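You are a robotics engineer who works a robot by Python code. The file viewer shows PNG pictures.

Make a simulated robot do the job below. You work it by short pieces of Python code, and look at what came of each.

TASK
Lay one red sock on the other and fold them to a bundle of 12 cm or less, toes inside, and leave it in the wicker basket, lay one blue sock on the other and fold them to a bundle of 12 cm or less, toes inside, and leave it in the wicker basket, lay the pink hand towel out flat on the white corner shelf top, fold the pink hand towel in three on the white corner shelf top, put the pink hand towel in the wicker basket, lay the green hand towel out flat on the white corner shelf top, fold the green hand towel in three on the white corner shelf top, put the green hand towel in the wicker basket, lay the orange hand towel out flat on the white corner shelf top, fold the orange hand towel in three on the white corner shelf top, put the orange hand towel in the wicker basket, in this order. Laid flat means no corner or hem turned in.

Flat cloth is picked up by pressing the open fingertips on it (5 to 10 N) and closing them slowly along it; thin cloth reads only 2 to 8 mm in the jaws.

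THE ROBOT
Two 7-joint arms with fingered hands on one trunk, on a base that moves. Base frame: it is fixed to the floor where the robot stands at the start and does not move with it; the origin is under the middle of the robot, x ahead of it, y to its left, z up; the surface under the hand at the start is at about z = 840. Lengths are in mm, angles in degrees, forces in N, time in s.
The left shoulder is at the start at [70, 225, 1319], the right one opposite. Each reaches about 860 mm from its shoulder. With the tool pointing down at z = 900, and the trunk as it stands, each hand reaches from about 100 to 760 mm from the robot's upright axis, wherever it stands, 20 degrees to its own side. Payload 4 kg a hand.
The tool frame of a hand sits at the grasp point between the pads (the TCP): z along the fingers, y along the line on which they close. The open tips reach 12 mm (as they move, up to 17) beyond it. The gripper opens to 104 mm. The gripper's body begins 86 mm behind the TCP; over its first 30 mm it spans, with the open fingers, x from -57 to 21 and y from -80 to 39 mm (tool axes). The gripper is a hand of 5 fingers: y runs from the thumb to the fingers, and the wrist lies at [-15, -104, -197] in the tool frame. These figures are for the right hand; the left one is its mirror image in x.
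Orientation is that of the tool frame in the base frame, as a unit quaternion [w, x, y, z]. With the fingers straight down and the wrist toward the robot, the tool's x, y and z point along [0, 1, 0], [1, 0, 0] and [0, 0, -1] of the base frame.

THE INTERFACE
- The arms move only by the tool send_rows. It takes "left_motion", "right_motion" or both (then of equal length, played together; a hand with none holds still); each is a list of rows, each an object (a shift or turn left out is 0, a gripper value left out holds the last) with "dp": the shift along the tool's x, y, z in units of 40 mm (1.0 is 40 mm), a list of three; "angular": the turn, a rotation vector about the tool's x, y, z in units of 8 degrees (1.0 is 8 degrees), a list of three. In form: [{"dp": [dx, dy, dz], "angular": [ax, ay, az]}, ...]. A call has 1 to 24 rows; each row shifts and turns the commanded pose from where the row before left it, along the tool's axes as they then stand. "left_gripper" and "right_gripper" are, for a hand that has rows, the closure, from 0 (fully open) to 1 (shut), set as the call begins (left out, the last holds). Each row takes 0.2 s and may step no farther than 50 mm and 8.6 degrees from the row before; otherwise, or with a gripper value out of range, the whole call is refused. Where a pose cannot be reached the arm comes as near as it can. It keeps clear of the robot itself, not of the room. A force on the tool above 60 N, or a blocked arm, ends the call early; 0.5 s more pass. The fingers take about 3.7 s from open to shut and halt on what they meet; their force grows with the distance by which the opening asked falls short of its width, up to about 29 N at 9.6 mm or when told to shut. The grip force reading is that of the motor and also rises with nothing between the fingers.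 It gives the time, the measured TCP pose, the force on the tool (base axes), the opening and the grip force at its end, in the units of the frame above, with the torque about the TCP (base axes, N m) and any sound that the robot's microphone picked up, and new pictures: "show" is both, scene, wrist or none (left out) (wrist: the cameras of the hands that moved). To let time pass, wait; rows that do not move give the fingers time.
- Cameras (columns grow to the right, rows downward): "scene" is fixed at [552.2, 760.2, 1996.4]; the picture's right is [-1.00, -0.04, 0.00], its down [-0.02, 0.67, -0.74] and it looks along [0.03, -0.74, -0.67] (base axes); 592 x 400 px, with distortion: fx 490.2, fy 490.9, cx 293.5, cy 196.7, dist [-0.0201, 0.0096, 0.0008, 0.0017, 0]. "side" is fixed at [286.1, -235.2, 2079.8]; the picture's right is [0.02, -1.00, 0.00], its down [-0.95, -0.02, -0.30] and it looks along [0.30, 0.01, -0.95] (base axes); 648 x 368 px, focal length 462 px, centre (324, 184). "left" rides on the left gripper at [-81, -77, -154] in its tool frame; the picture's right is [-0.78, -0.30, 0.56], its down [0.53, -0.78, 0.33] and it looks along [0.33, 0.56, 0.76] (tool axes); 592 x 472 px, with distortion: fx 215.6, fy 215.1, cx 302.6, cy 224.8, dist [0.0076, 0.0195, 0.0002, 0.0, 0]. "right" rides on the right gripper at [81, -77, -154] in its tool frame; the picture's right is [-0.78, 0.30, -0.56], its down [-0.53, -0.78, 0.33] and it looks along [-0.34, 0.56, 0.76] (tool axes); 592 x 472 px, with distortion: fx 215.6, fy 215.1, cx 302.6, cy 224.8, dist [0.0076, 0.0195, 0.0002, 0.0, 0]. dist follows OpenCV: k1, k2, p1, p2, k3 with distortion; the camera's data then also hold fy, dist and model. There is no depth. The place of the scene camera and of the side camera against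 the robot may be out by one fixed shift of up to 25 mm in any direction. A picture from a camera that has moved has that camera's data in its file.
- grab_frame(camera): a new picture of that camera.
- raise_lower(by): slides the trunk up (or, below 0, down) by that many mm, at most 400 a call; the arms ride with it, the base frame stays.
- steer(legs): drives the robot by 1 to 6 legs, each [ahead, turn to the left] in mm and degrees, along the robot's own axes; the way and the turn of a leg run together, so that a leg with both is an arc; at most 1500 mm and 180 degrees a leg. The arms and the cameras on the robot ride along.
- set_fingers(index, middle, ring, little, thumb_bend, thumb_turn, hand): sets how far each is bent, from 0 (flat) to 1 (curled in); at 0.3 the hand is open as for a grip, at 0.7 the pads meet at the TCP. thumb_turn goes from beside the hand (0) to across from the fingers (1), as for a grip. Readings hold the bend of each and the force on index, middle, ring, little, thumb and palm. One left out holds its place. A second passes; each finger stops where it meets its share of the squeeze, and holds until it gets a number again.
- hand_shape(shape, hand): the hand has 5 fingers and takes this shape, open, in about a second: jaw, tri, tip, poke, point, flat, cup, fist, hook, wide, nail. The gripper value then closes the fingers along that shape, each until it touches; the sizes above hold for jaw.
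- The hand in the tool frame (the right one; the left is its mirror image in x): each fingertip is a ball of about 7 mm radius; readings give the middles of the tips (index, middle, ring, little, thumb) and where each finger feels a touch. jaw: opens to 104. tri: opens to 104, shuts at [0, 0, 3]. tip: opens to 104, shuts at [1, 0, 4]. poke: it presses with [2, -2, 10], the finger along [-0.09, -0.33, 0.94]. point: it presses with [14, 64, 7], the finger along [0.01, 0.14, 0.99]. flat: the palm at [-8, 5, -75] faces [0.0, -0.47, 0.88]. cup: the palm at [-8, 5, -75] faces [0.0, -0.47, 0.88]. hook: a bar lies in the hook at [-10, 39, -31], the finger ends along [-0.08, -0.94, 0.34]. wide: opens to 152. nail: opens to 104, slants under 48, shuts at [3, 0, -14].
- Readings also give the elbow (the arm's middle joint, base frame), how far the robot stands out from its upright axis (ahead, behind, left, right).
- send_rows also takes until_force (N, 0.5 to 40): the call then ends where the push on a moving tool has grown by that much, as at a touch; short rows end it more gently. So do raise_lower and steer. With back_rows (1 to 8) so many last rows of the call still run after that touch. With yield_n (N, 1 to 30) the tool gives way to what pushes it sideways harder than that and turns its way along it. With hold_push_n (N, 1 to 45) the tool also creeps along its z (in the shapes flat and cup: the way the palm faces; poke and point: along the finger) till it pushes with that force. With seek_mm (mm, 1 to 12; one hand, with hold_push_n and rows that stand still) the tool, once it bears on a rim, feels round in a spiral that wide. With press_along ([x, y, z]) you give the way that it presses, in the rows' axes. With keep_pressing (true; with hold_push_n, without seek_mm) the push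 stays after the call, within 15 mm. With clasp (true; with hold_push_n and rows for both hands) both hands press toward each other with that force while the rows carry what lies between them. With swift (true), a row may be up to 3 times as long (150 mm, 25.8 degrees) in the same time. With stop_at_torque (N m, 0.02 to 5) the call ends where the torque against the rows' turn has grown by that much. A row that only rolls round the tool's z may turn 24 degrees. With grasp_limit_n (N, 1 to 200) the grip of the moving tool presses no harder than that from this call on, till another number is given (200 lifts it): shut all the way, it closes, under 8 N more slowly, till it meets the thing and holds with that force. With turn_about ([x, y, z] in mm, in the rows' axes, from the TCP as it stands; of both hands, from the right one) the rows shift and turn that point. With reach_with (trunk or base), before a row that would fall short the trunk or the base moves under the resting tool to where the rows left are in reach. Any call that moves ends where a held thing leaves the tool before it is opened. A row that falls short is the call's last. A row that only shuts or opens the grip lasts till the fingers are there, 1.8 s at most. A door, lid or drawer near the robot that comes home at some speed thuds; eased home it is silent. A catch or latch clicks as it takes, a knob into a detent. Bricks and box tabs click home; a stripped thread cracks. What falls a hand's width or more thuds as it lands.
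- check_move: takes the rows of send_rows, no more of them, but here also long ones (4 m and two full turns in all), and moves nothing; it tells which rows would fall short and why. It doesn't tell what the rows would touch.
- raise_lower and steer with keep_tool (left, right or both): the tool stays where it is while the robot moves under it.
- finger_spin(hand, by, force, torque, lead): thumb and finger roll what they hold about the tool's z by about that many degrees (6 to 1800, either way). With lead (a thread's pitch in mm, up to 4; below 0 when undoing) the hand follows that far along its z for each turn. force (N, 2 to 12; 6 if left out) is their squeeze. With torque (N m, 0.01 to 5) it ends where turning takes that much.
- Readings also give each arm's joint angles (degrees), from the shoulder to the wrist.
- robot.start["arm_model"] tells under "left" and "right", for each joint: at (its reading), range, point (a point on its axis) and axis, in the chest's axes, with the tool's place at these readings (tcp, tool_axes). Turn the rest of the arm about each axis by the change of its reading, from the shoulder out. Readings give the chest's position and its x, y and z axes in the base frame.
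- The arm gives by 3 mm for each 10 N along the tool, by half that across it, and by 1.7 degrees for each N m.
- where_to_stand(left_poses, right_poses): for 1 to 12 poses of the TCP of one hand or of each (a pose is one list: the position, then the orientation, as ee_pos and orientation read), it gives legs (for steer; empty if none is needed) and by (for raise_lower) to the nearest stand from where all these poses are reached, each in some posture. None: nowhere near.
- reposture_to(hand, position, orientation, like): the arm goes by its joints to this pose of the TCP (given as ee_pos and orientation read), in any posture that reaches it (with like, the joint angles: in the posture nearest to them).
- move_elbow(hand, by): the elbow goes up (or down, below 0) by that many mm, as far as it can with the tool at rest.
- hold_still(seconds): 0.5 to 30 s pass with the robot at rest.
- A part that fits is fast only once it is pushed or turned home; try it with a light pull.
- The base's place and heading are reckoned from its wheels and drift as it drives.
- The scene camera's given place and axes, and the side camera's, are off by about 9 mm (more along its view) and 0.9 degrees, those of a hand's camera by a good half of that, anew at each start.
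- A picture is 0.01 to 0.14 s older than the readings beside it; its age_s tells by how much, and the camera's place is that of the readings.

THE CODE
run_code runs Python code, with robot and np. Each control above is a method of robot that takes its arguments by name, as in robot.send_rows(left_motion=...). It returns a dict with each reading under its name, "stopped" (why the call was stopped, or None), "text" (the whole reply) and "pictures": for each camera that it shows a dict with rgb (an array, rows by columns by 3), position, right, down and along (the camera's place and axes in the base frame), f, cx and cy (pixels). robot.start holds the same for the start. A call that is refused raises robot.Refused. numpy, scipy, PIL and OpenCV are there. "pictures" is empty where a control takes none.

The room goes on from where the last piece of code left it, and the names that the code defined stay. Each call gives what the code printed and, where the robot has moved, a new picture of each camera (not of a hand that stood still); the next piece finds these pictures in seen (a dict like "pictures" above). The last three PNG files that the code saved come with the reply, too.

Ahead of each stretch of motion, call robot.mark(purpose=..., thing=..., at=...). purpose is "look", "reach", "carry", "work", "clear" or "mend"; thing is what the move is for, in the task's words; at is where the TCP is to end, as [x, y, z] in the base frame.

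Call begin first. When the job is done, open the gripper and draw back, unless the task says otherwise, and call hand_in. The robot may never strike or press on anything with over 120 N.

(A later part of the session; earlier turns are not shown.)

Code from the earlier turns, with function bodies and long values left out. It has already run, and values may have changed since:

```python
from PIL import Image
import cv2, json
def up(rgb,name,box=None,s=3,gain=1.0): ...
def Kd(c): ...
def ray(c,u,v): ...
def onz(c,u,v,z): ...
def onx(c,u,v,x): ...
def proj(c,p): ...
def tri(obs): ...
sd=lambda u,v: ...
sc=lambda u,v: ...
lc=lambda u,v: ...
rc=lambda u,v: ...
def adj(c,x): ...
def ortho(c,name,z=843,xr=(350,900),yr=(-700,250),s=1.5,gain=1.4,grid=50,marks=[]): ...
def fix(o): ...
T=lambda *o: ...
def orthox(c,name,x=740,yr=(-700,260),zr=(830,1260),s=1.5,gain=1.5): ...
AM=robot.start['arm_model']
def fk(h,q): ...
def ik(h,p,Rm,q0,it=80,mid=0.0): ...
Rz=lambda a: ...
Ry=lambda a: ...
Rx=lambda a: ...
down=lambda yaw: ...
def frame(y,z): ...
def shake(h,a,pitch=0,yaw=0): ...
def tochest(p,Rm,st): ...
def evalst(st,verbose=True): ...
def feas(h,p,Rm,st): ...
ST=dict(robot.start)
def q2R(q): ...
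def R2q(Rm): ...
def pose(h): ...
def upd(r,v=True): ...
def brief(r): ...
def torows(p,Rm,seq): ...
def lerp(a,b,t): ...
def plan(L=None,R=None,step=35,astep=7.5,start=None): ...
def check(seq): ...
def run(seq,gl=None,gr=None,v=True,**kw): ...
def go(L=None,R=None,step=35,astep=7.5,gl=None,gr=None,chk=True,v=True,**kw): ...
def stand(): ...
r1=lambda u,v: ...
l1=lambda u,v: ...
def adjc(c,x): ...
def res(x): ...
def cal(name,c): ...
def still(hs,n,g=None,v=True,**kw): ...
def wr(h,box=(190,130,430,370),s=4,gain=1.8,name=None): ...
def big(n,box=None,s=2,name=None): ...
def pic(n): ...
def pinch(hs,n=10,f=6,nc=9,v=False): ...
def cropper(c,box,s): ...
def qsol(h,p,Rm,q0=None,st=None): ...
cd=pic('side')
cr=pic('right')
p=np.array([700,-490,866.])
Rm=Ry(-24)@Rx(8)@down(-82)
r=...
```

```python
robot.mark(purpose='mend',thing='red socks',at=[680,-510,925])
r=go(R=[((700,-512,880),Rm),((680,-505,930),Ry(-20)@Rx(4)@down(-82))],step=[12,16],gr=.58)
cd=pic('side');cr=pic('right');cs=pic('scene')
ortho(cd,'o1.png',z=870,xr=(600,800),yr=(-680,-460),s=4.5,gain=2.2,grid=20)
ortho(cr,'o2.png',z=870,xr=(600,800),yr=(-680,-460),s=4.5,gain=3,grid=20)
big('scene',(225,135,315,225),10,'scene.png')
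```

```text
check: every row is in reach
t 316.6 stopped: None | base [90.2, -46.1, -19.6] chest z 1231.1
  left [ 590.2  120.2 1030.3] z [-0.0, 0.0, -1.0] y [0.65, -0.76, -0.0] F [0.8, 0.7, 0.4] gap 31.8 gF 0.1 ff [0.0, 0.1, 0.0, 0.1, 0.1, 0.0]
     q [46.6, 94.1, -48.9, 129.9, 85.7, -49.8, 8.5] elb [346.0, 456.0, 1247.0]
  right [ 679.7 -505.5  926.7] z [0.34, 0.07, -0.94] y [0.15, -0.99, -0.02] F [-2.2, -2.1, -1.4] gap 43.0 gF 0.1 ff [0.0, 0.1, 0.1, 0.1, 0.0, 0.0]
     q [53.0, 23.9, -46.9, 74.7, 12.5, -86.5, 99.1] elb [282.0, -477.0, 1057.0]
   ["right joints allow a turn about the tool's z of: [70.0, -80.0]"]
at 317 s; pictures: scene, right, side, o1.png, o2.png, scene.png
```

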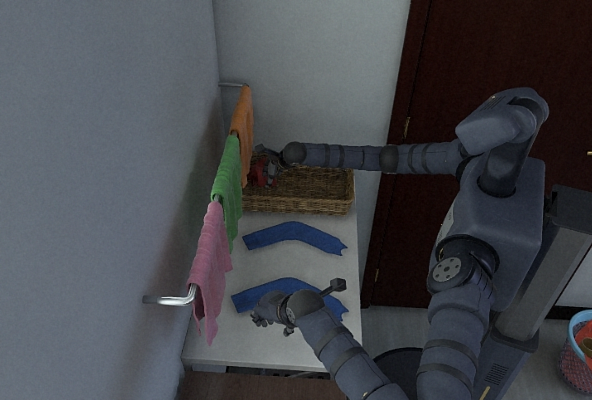

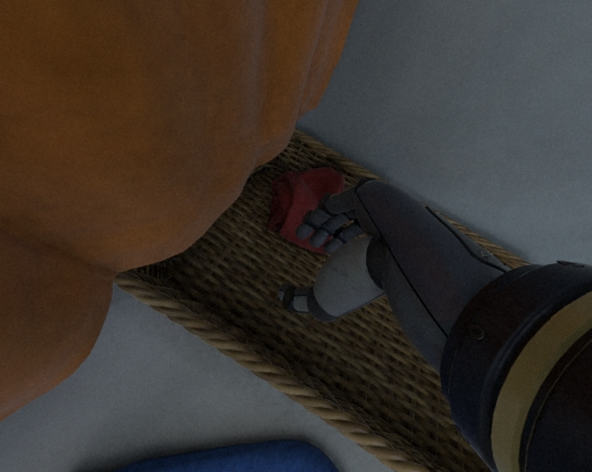

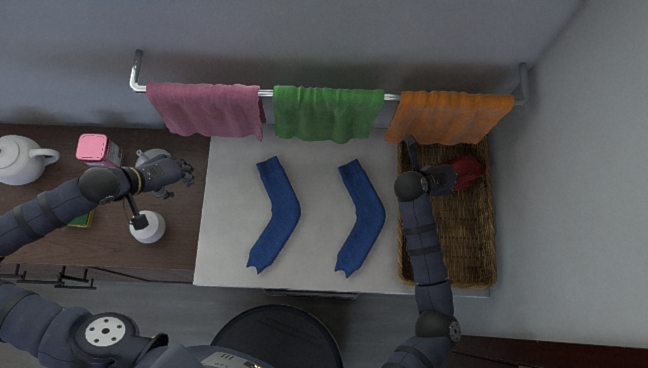

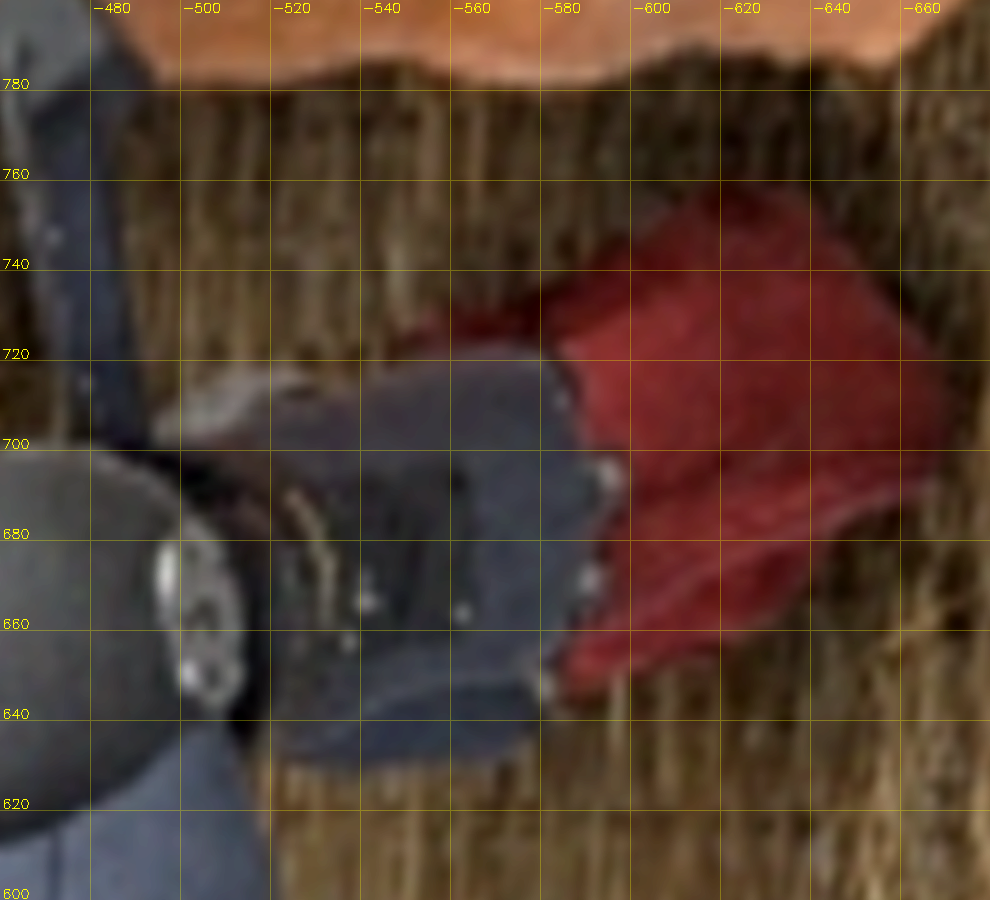

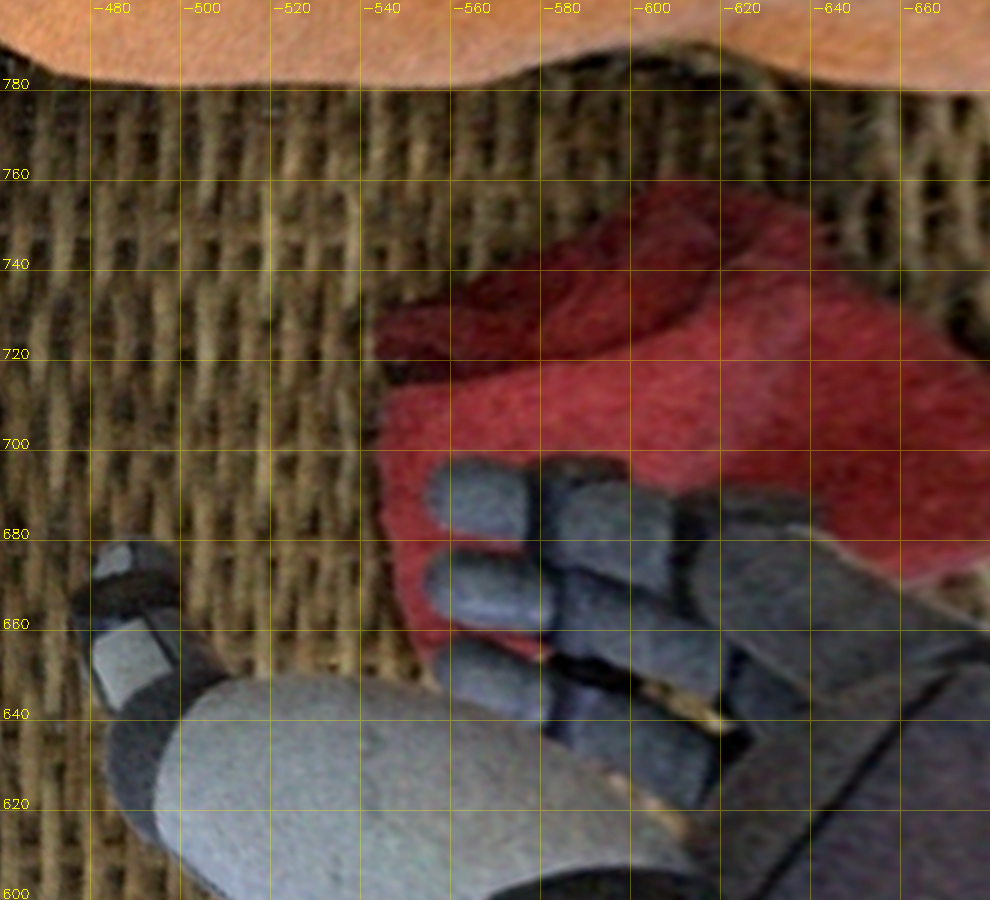

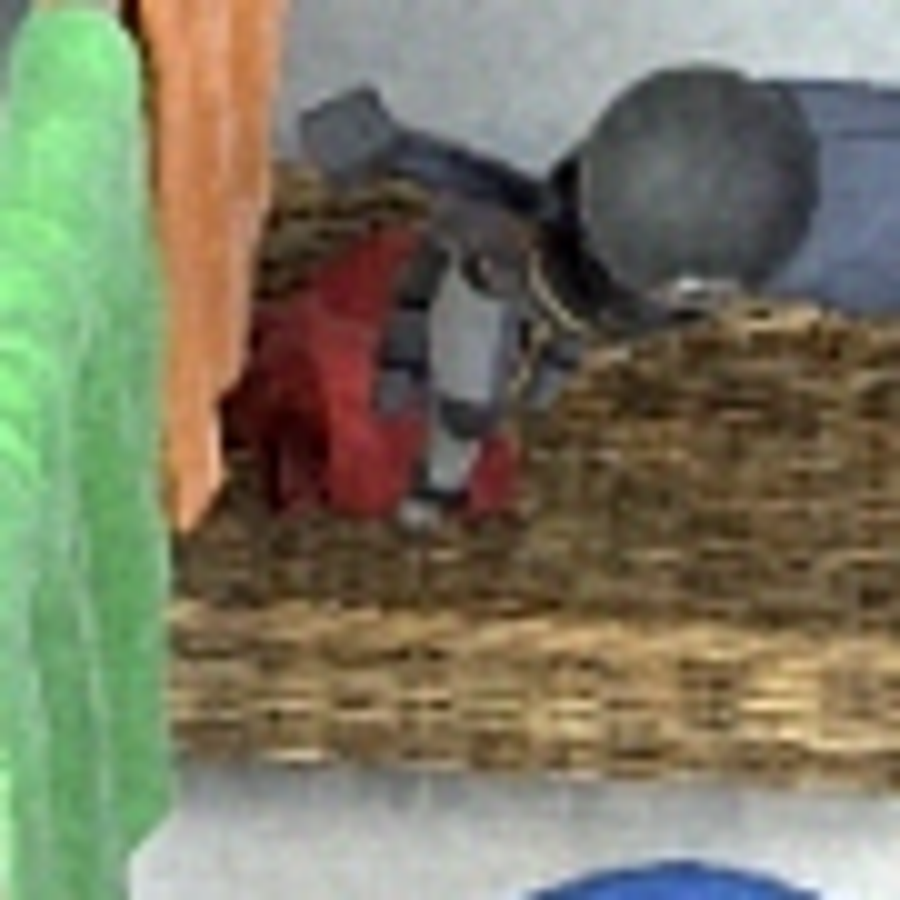

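```python
print(AM['right']['range'])
def trace(h,W,q0=None,st=None,start=None,every=1,mid=0.02):
    st=st or stand();q=np.array(q0 if q0 is not None else ST[h+'_joint angles'],float);cur=start or pose(h)
    for p,Rm in W:
        tg=(np.array(p,float),Rm if Rm is not None else cur[1]);worst=0
        for k in range(1,7):
            pp,RR=lerp(cur,tg,k/6);pc,Rc=tochest(pp,RR,st);q,e,a,P_=ik(h,pc,Rc,q,it=45,mid=mid);worst=max(worst,e+3*a)
        cur=tg;el=Rz(st[2])@P_[3]+[st[0],st[1],st[3]];s=1 if h=='right' else -1
        print(np.round(tg[0]).astype(int),np.round(q).astype(int),'err %.0f'%worst,'elb',np.round(el).astype(int),'wr',np.round(tg[0]+tg[1]@[-15*s,-104,-197]).astype(int),'cam',np.round(tg[0]+tg[1]@[81*s,-77,-154]).astype(int))
Rg=Ry(-14)@down(-80)
W=[((680,-556,868),Rg),((660,-560,960),Ry(-25)@down(-70)),((615,-540,1080),Ry(-35)@down(-40)),((590,-480,1165),Ry(-40)@down(-10)),((560,-330,1165),Ry(-30)@down(10)),((450,-170,1095),Ry(-10)@down(15)),((480,-170,1020),Ry(-10)@down(10)),((580,-178,925),Ry(-15)@down(10)),((655,-185,875),Ry(-20)@down(15))]
trace('right',W);check(plan(R=W))
```

```text
[[-66.0, 170.0], [-23.0, 147.0], [-147.0, 147.0], [2.0, 144.0], [-164.0, 164.0], [-115.0, 115.0], [-172.0, 172.0]]
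[ 680 -556  868] [ 52  20 -46  59   7 -77  92] err 0 elb [ 290 -463 1050] wr [ 600 -456 1051] cam [ 707 -466 1033]
[ 660 -560  960] [ 46  31 -38  85   7 -78  86] err 0 elb [ 233 -504 1040] wr [ 532 -467 1118] cam [ 640 -460 1121]
[ 615 -540 1080] [ 41  48 -31 109  19 -64  69] err 0 elb [ 152 -561 1070] wr [ 429 -485 1190] cam [ 521 -428 1202]
[ 590 -480 1165] [ 47  59 -34 119  35 -50  47] err 0 elb [ 123 -590 1121] wr [ 383 -477 1248] cam [ 444 -387 1243]
[ 560 -330 1165] [ 64  48 -47 129  43 -69  40] err 0 elb [ 200 -576 1141] wr [ 375 -363 1286] cam [ 405 -264 1253]
[ 450 -170 1095] [ 80  28 -71 141  50 -94  69] err 0 elb [ 315 -510 1187] wr [ 321 -211 1272] cam [ 329 -112 1230]
[ 480 -170 1020] [ 76  28 -86 136  34 -87  75] err 0 elb [ 310 -509 1162] wr [ 347 -203 1197] cam [ 365 -104 1156]
[ 580 -178  925] [ 60  25 -84 113  16 -68  63] err 0 elb [ 289 -487 1078] wr [ 433 -211 1089] cam [ 453 -112 1050]
[ 655 -185  875] [ 50  20 -76  94  10 -50  48] err 0 elb [ 283 -452 1033] wr [ 497 -226 1027] cam [ 513 -127  987]
check: every row is in reach
at 317 s; pictures: scene, side
```

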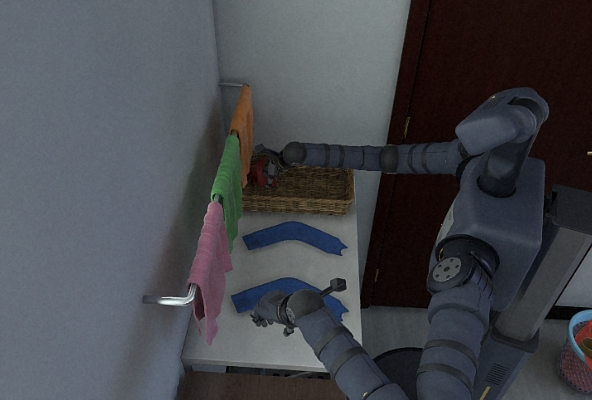

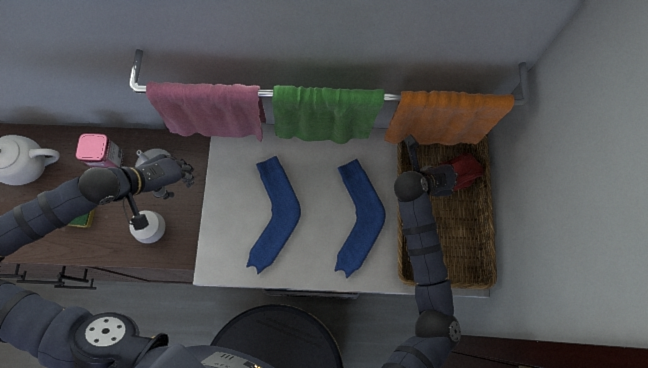

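```python
robot.mark(purpose='mend',thing='red socks',at=[680,-556,866])
Rg=Ry(-16)@down(-80)
r=go(R=[((678,-552,905),Rg),((680,-556,876),Rg)],step=[20,10],v=False)
r=pinch(['right'],n=8,f=5,nc=10,v=True)
wr('right',(170,150,400,380),4)
```

```text
check: every row is in reach
pressed [([681.4, -556.2, 869.4], [-3.6, -2.6, 3.5])]
t 325.9 stopped: None | base [90.2, -46.1, -19.6] chest z 1231.0
  left [ 590.   120.7 1030.4] z [-0.0, 0.0, -1.0] y [0.65, -0.76, -0.0] F [0.5, 1.1, 1.0] gap 31.8 gF 0.0 ff [0.0, 0.1, 0.1, 0.1, 0.0, 0.0]
     q [46.6, 94.2, -48.9, 129.9, 85.7, -49.8, 8.5] elb [346.0, 456.0, 1247.0]
  right [ 681.6 -556.   870.2] z [0.27, -0.0, -0.96] y [0.16, -0.99, 0.05] F [-4.1, -0.9, 5.0] gap 0.0 gF 28.9 ff [0.0, 0.0, 0.0, 0.0, 0.0, 0.1]
     q [52.8, 22.4, -48.7, 60.7, 9.0, -76.4, 95.1] elb [286.0, -469.0, 1054.0]
   ["right joints allow a turn about the tool's z of: [40.0, -70.0]"]
shut [([5.9, 2.0, 4.3], [-13.2, 4.6, 4.7], [-2.6, -1.0, 2.3])]
at 326 s; pictures: scene, right, side, right.png
```

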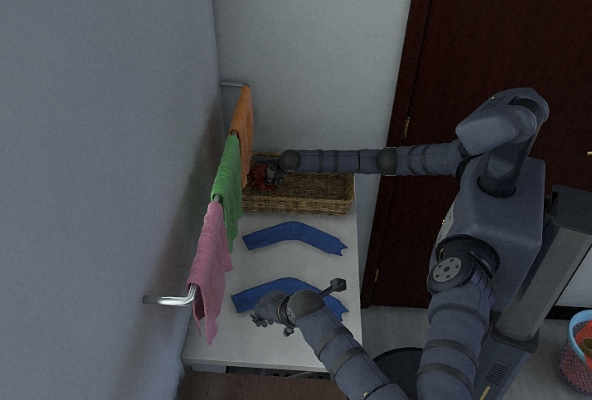

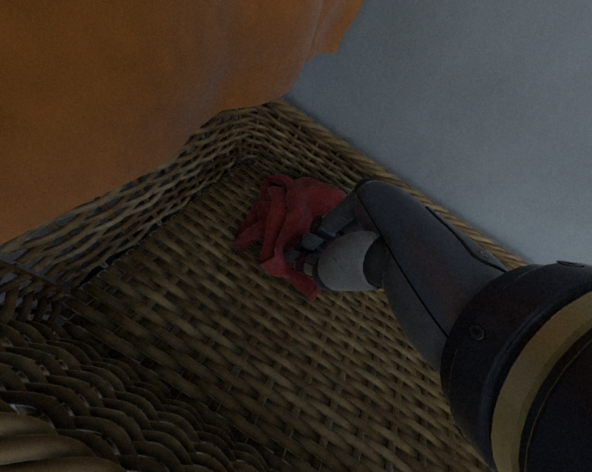

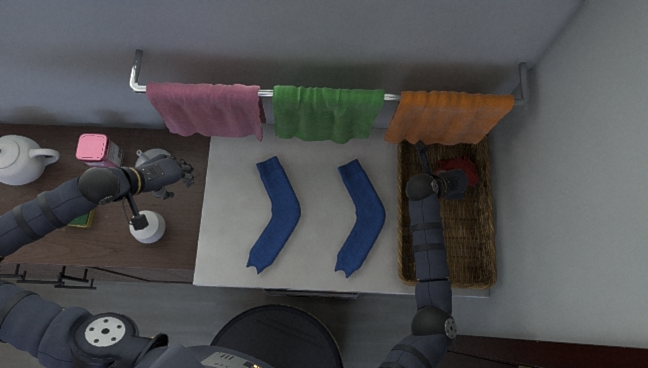

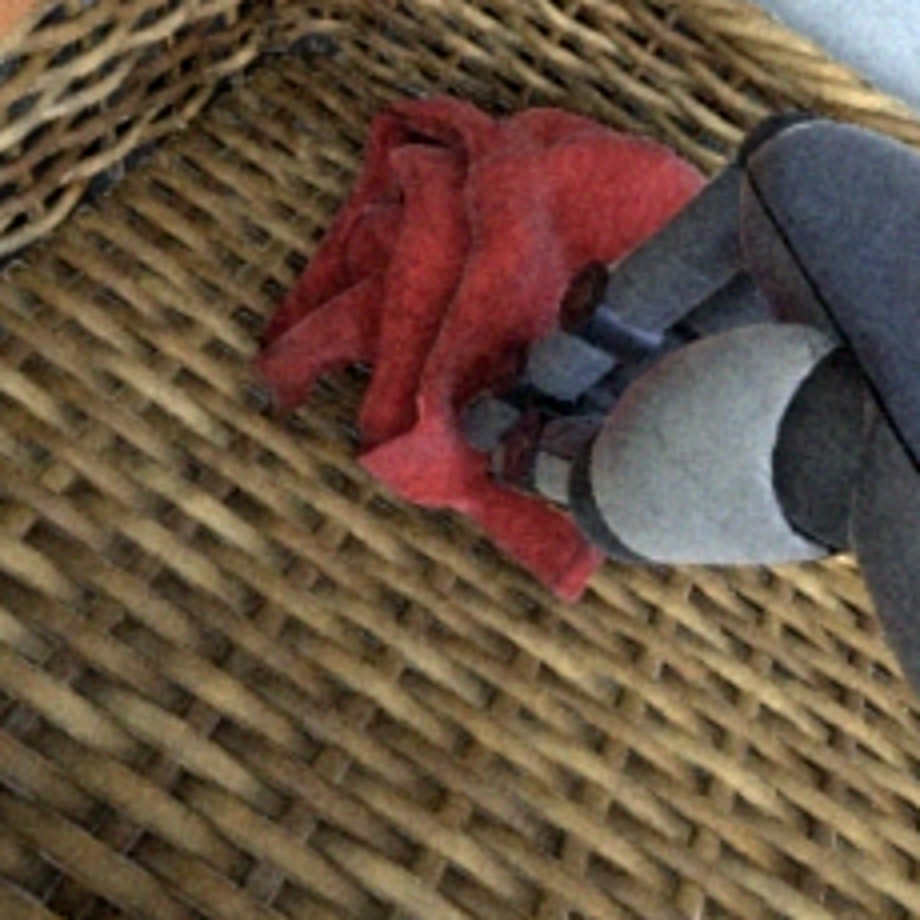

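```python
robot.mark(purpose='mend',thing='red socks',at=[630,-530,1020])
r=go(R=[((676,-556,895),Rg),((660,-552,960),Ry(-25)@down(-70))],step=[10,20])
wr('right',(130,130,430,430),3);big('scene',(225,110,335,220),8,'scene.png');big('side',(385,130,495,220),9,'side.png')
```

```text
check: every row is in reach
t 327.8 stopped: None | base [90.2, -46.1, -19.6] chest z 1230.3
  left [ 590.6  120.3 1030.1] z [-0.0, 0.0, -1.0] y [0.65, -0.76, -0.0] F [0.3, 1.0, 1.3] gap 31.8 gF 0.0 ff [0.2, 0.0, 0.0, 0.0, 0.0, 0.0]
     q [46.6, 94.2, -48.8, 129.9, 85.8, -50.0, 8.5] elb [346.0, 456.0, 1246.0]
  right [ 660.1 -552.2  958.5] z [0.42, 0.0, -0.91] y [0.31, -0.94, 0.14] F [-1.5, -2.9, -0.6] gap 0.0 gF 29.6 ff [0.0, 0.0, 0.0, 0.0, 0.1, 0.1]
     q [49.2, 34.8, -45.6, 85.8, 11.4, -77.4, 92.4] elb [232.0, -519.0, 1059.0]
   ["right joints allow a turn about the tool's z of: [100.0, -70.0]"]
at 328 s; pictures: scene, right, side, right.png, scene.png, side.png
```

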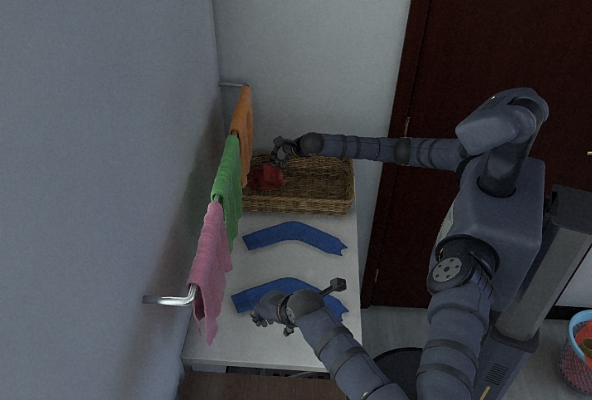

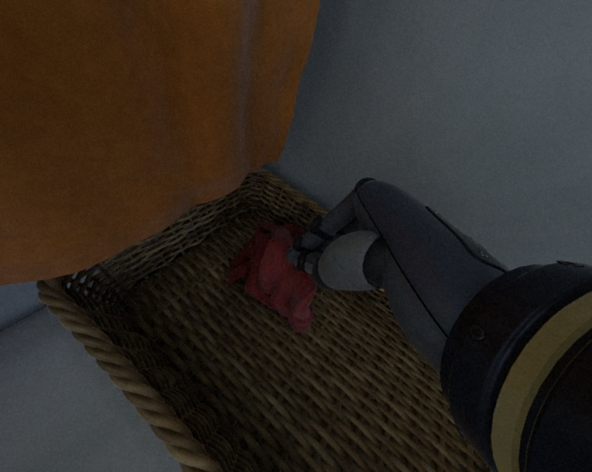

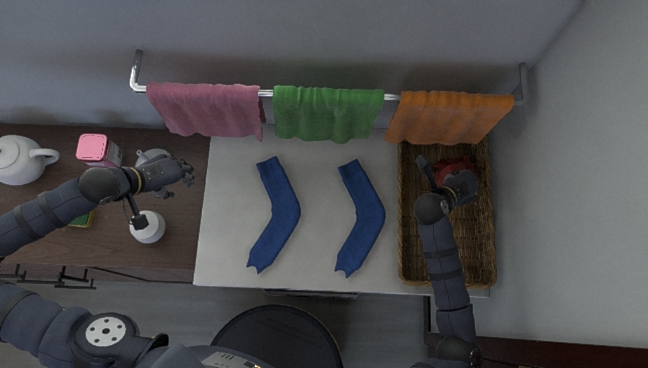

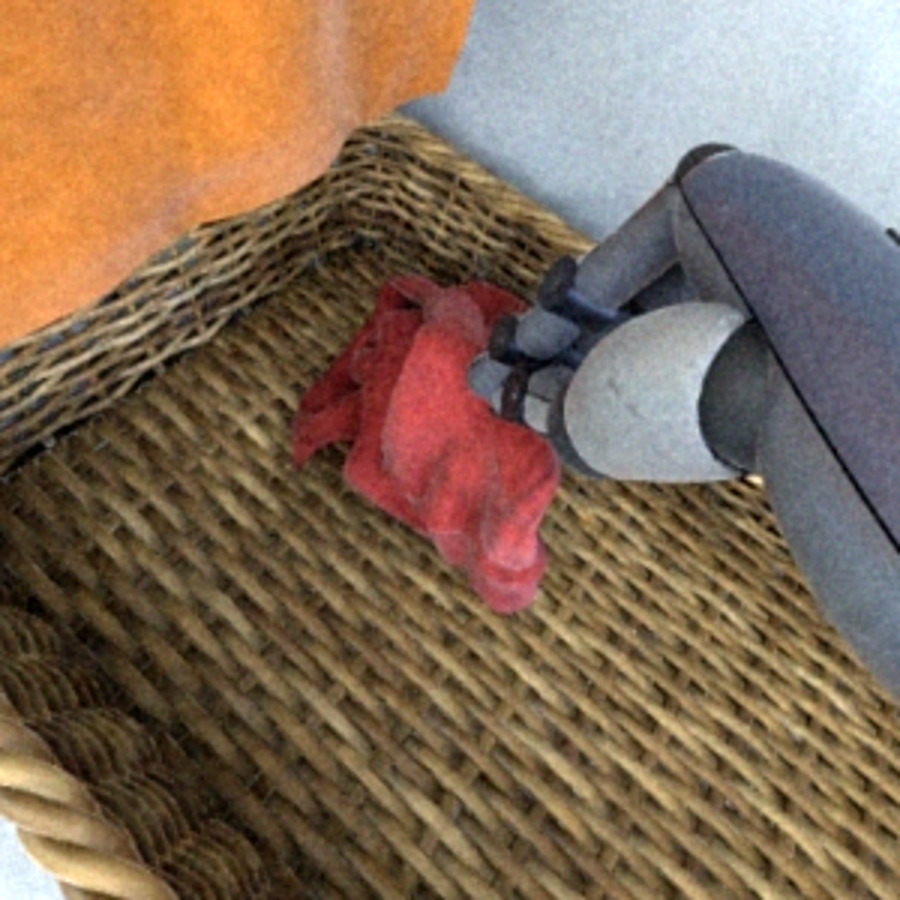

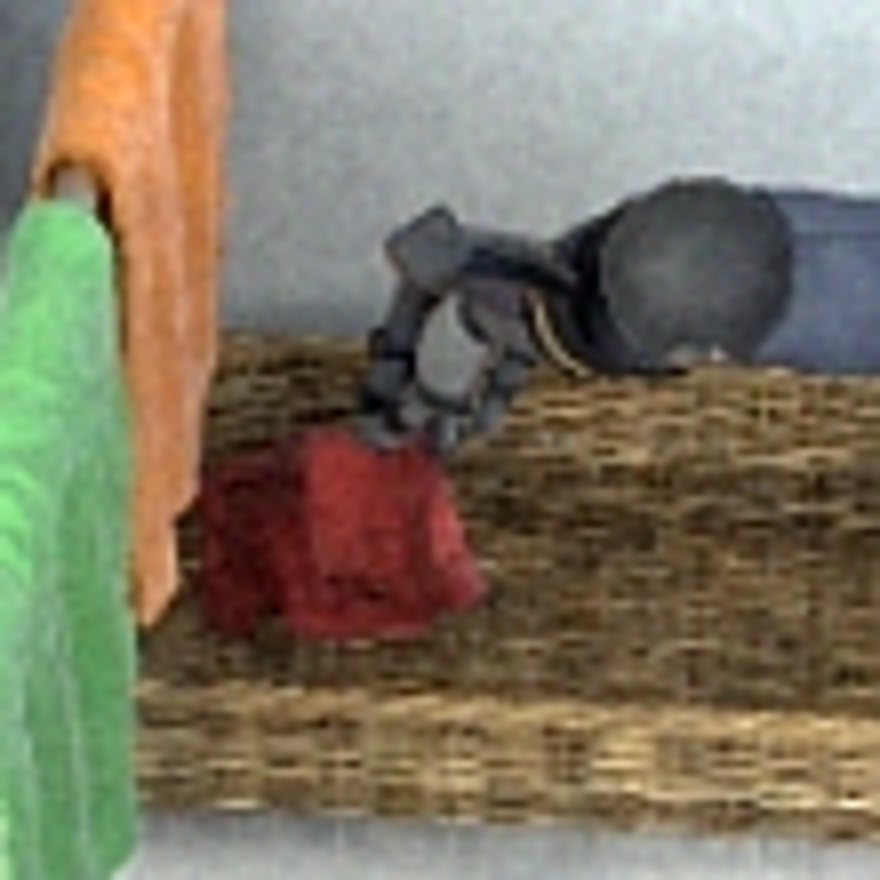

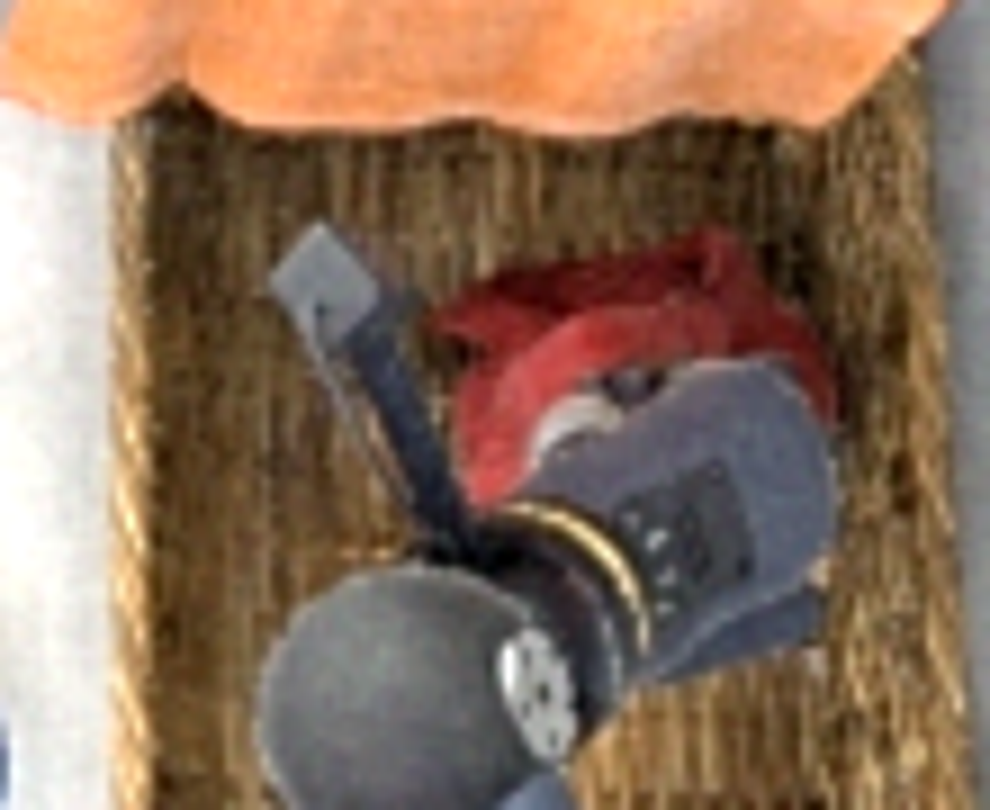

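```python
cd=pic('side');cr=pic('right');cs=pic('scene')
print(tri([(cs,285.4,183),(cr,298.3,330)]),tri([(cs,262.5,189.4),(cr,246.7,289)]),tri([(cs,263,168),(cr,260,277)]),tri([(cs,252,188),(cr,229,282)]))
def avg(n,k=8):
    ims=[robot.grab_frame(camera=n)['pictures'][n]['rgb'].astype(float) for i in range(k)]
    return np.mean(ims,0)
def bigavg(n,box,s,name,k=6,target=115):
    im=avg(n,k);c=im[box[1]:box[3],box[0]:box[2]];c=np.clip(c*min(3.5,target/c.mean()),0,255).astype(np.uint8)
    Image.fromarray(cv2.resize(c,None,fx=s,fy=s,interpolation=cv2.INTER_CUBIC)).save(name)
bigavg('right',(215,205,345,345),7,'right.png');bigavg('scene',(240,140,300,200),15,'scene.png')
```

```text
(array([ 619.8, -525.5,  898.4]), [5.1, 5.1]) (array([ 698. , -536.5,  857.1]), [1.8, 1.8]) (array([ 680.5, -515.2,  968. ]), [9.0, 9.0]) (array([ 726.5, -529.9,  863.7]), [6.7, 6.7])
at 328 s; pictures: right.png, scene.png
```

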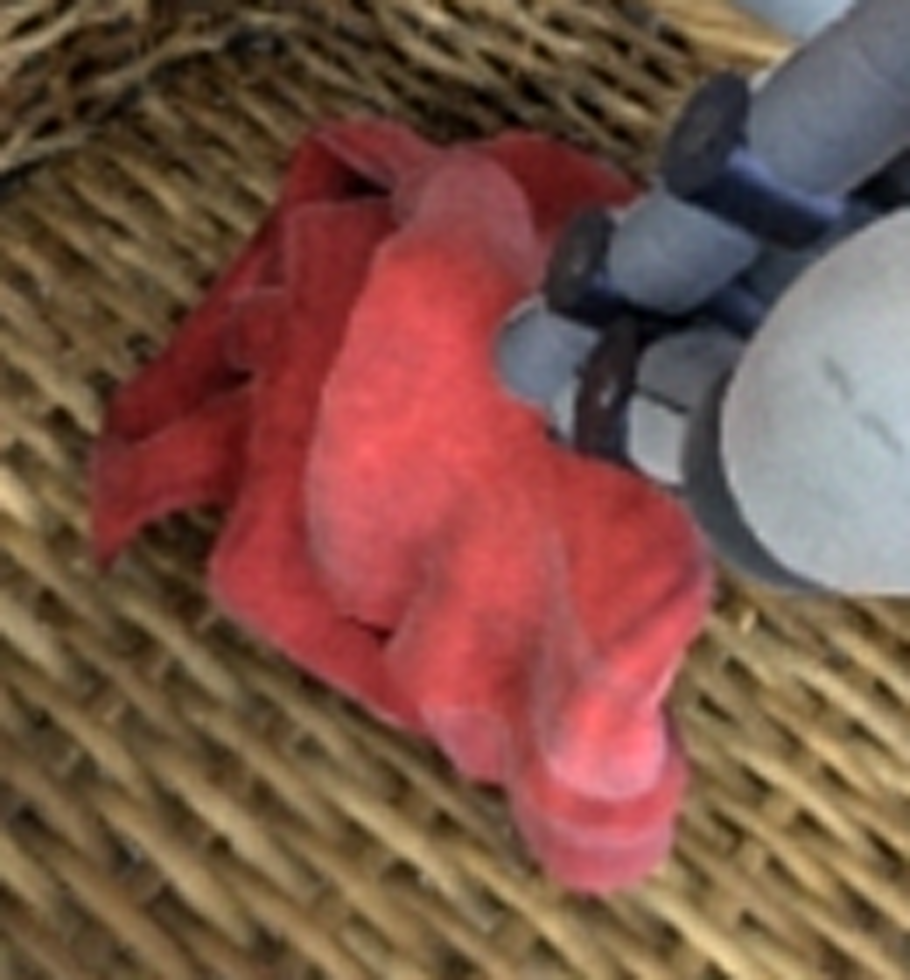

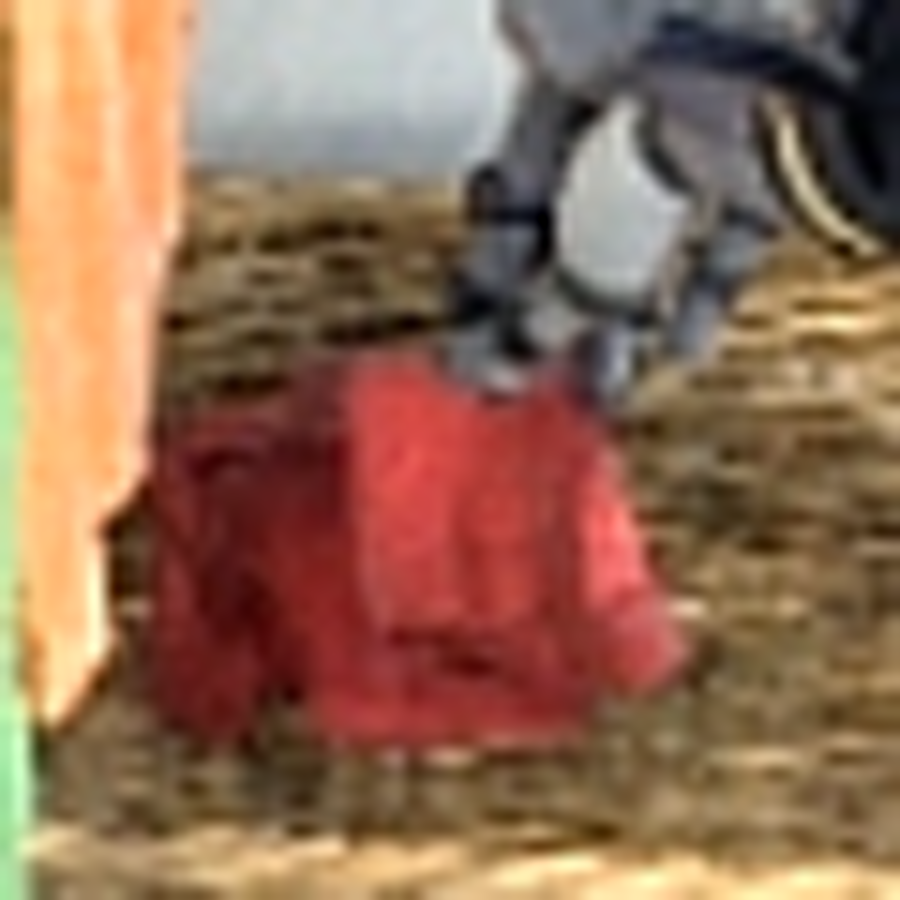

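```python
robot.mark(purpose='mend',thing='red socks',at=[672,-556,866])
Rl=Ry(-2)@down(-52)
r=go(R=[((664,-532,915),Ry(-12)@down(-65)),((668,-530,885),Ry(-6)@down(-62))],step=[16,12],v=False)
r=still(['right'],5,0.62,v=False)
r=go(R=[((668,-538,915),Rl),((672,-556,915),Rl)],step=[14,14])
wr('right',(170,150,400,380),4);big('scene',(225,135,315,225),10,'scene.png');big('side',(385,130,495,220),9,'side.png')
```

```text
check: every row is in reach
check: every row is in reach
t 333.4 stopped: None | base [90.2, -46.1, -19.6] chest z 1231.6
  left [ 590.4  120.2 1030.2] z [-0.0, 0.0, -1.0] y [0.65, -0.76, -0.0] F [1.0, 0.8, 1.7] gap 31.8 gF 0.0 ff [0.0, 0.0, 0.1, 0.1, 0.1, 0.0]
     q [46.5, 94.1, -49.0, 129.9, 85.6, -49.7, 8.5] elb [346.0, 456.1, 1247.0]
  right [ 671.6 -556.2  914.8] z [0.04, 0.0, -1.0] y [0.61, -0.79, 0.02] F [-2.7, -0.9, 0.0] gap 39.1 gF 0.1 ff [0.0, 0.0, 0.1, 0.1, 0.1, 0.0]
     q [58.4, 28.5, -51.9, 65.9, 23.7, -75.5, 61.7] elb [280.0, -501.0, 1086.0]
   ["right joints allow a turn about the tool's z of: [50.0, -90.0]"]
at 333 s; pictures: scene, right, side, right.png, scene.png, side.png
```

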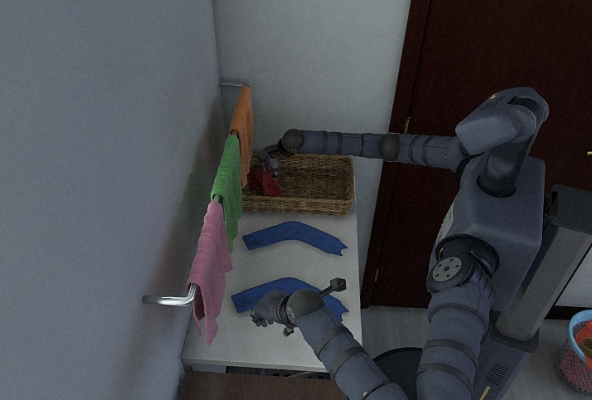

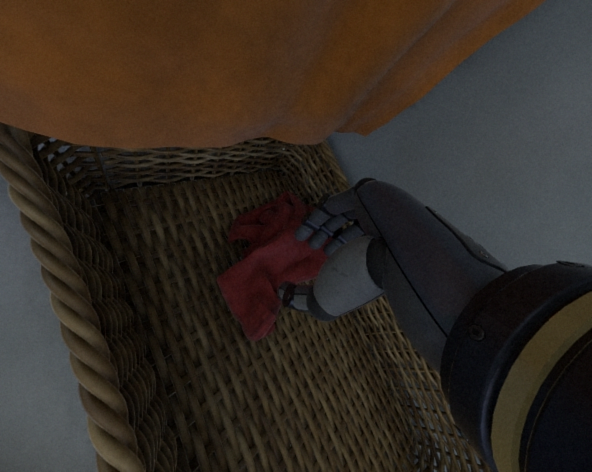

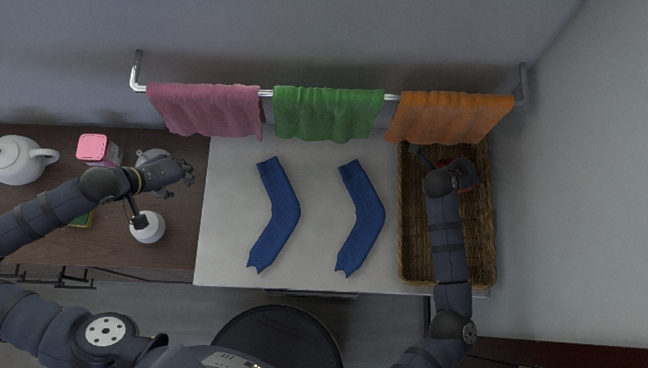

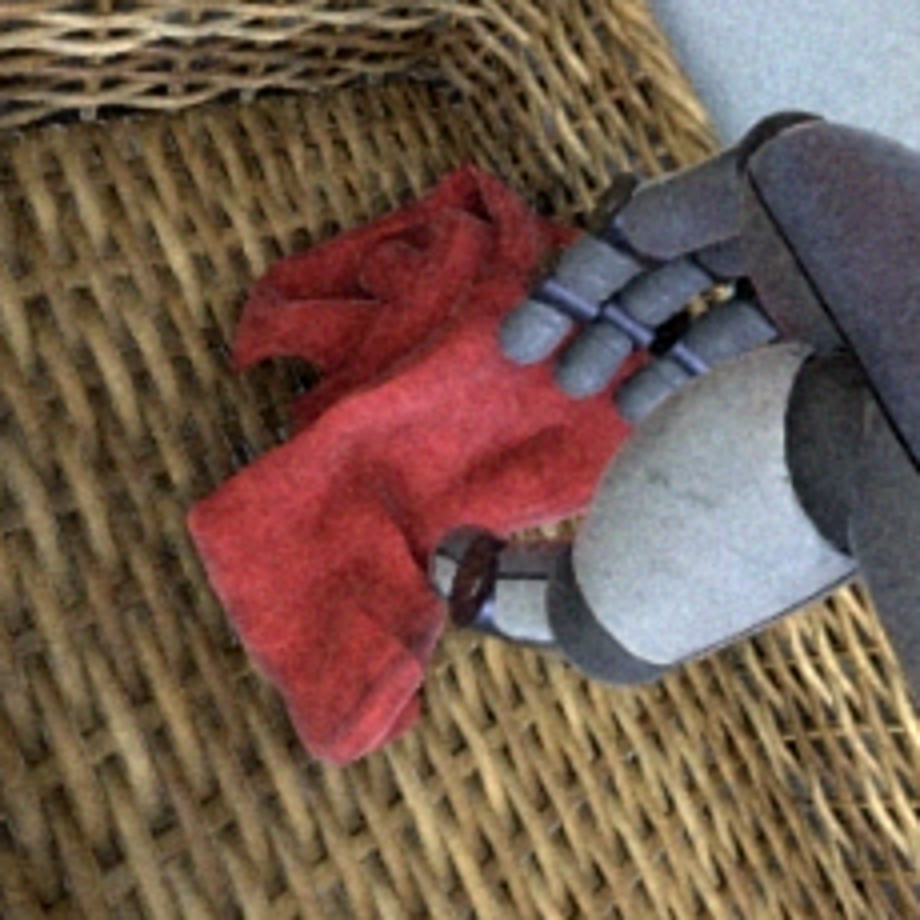

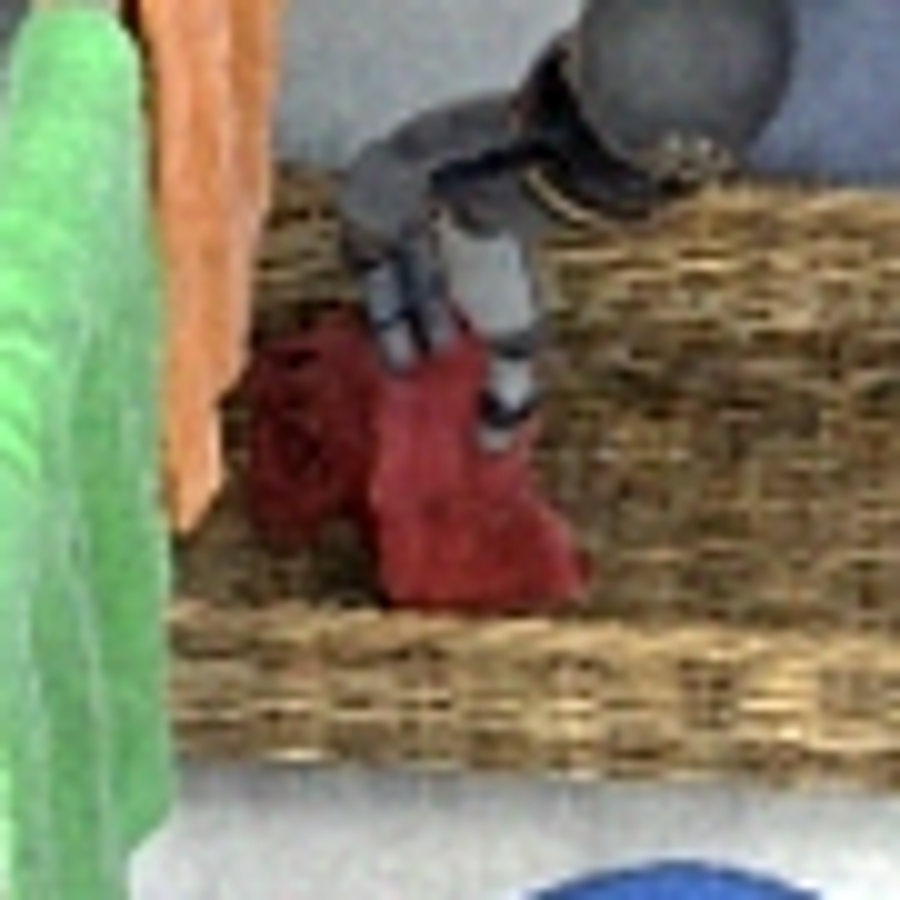

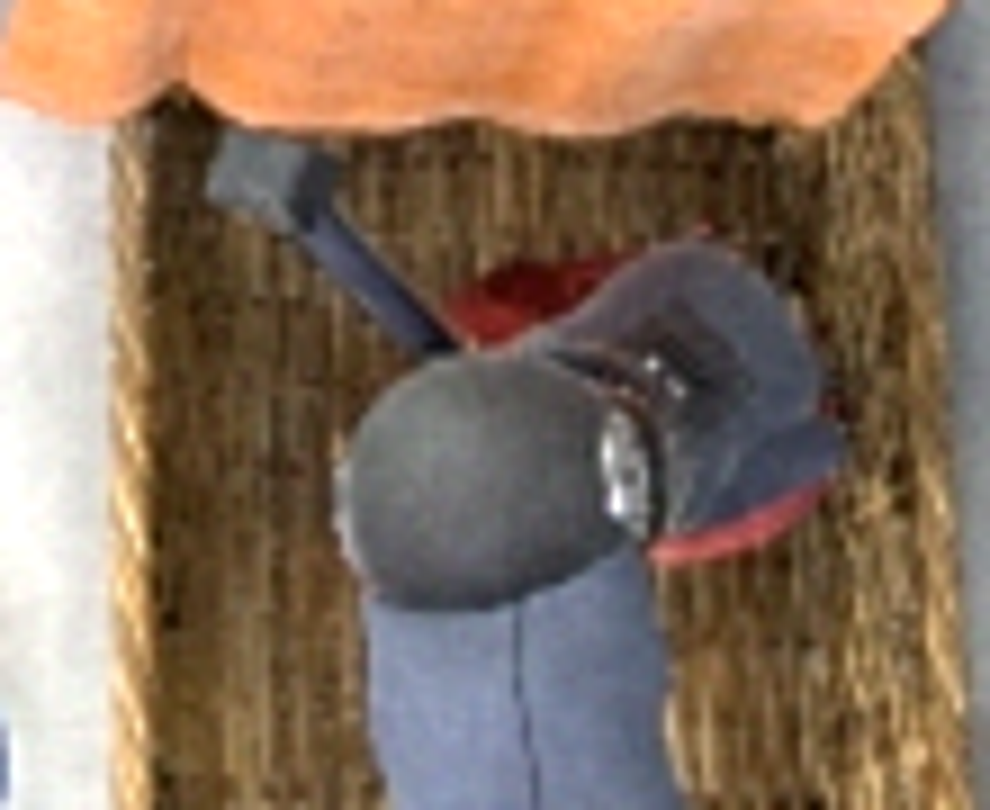

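```python
cr=pic('right');cr['rgb']=avg('right').astype(np.uint8)
Rl=Ry(-2)@down(-52);p=np.array([672,-556,862.])
mk_=[p+Rl@t for t in [[6,27,3],[-11,27,4],[-28,27,0],[0,-27,2]]]
ortho(cr,'o2.png',z=865,xr=(580,780),yr=(-660,-440),s=4.5,gain=3,grid=20,marks=mk_)
```

```text
at 333 s; pictures: o2.png
```

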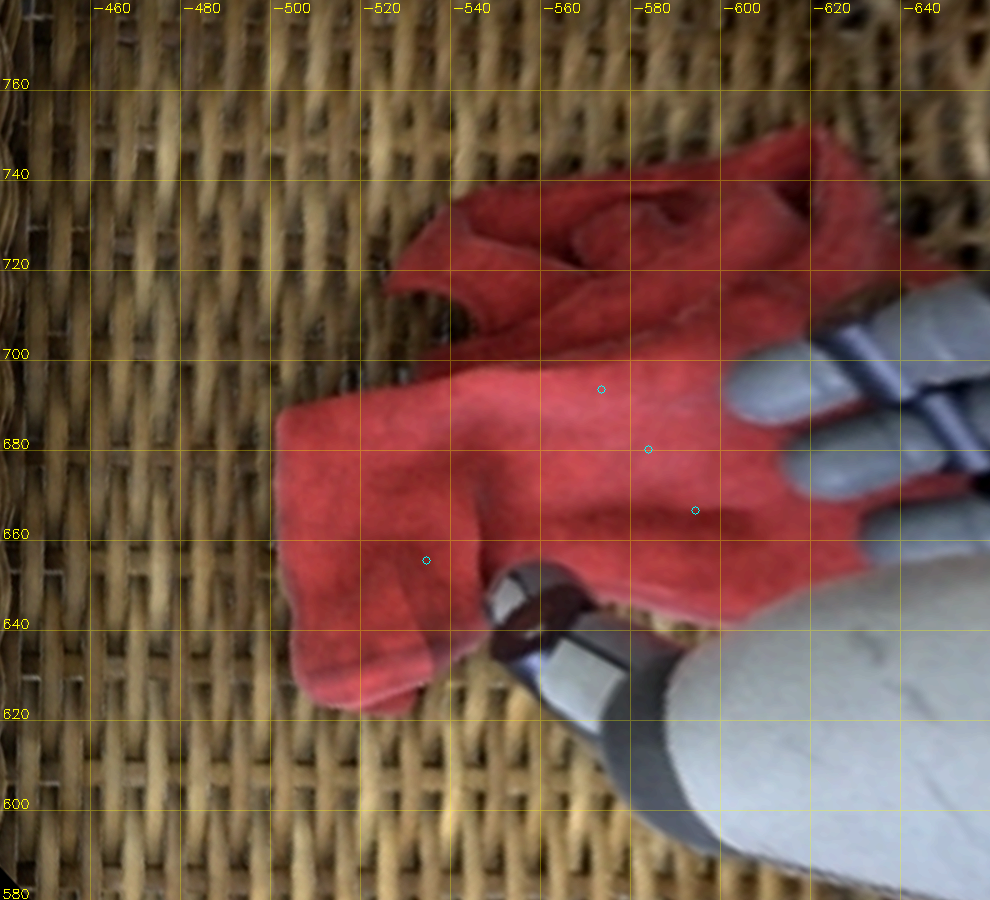

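```python
Rl=Ry(0)@down(-55)
r=go(R=[((670,-543,885),Rl),((670,-543,870),Rl)],step=[15,8],v=False)
r=pinch(['right'],n=8,f=7,nc=10,v=True)
wr('right',(170,150,400,380),4)
```

```text
check: every row is in reach
pressed [([670.8, -543.6, 865.3], [-2.4, -1.7, 5.8])]
t 341.1 stopped: None | base [90.2, -46.1, -19.6] chest z 1231.6
  left [ 589.4  121.1 1030.5] z [0.0, 0.0, -1.0] y [0.65, -0.76, 0.0] F [0.7, 0.4, 1.6] gap 31.8 gF 0.1 ff [0.0, 0.0, 0.0, 0.0, 0.1, 0.0]
     q [46.5, 94.1, -49.0, 129.9, 85.6, -49.7, 8.5] elb [346.0, 456.1, 1247.0]
  right [ 670.3 -542.6  865.4] z [0.0, -0.01, -1.0] y [0.58, -0.81, 0.01] F [-2.9, -1.1, 6.2] gap 0.0 gF 28.6 ff [0.0, 0.0, 0.0, 0.0, 0.0, 0.0]
     q [55.8, 24.5, -53.1, 60.2, 20.0, -73.2, 65.0] elb [288.0, -481.0, 1069.0]
   ["right joints allow a turn about the tool's z of: [40.0, -90.0]"]
shut [([6.4, 6.0, 4.9], [-12.1, 1.9, 2.9], [1.4, -9.0, 2.6])]
at 342 s; pictures: scene, right, side, right.png
```

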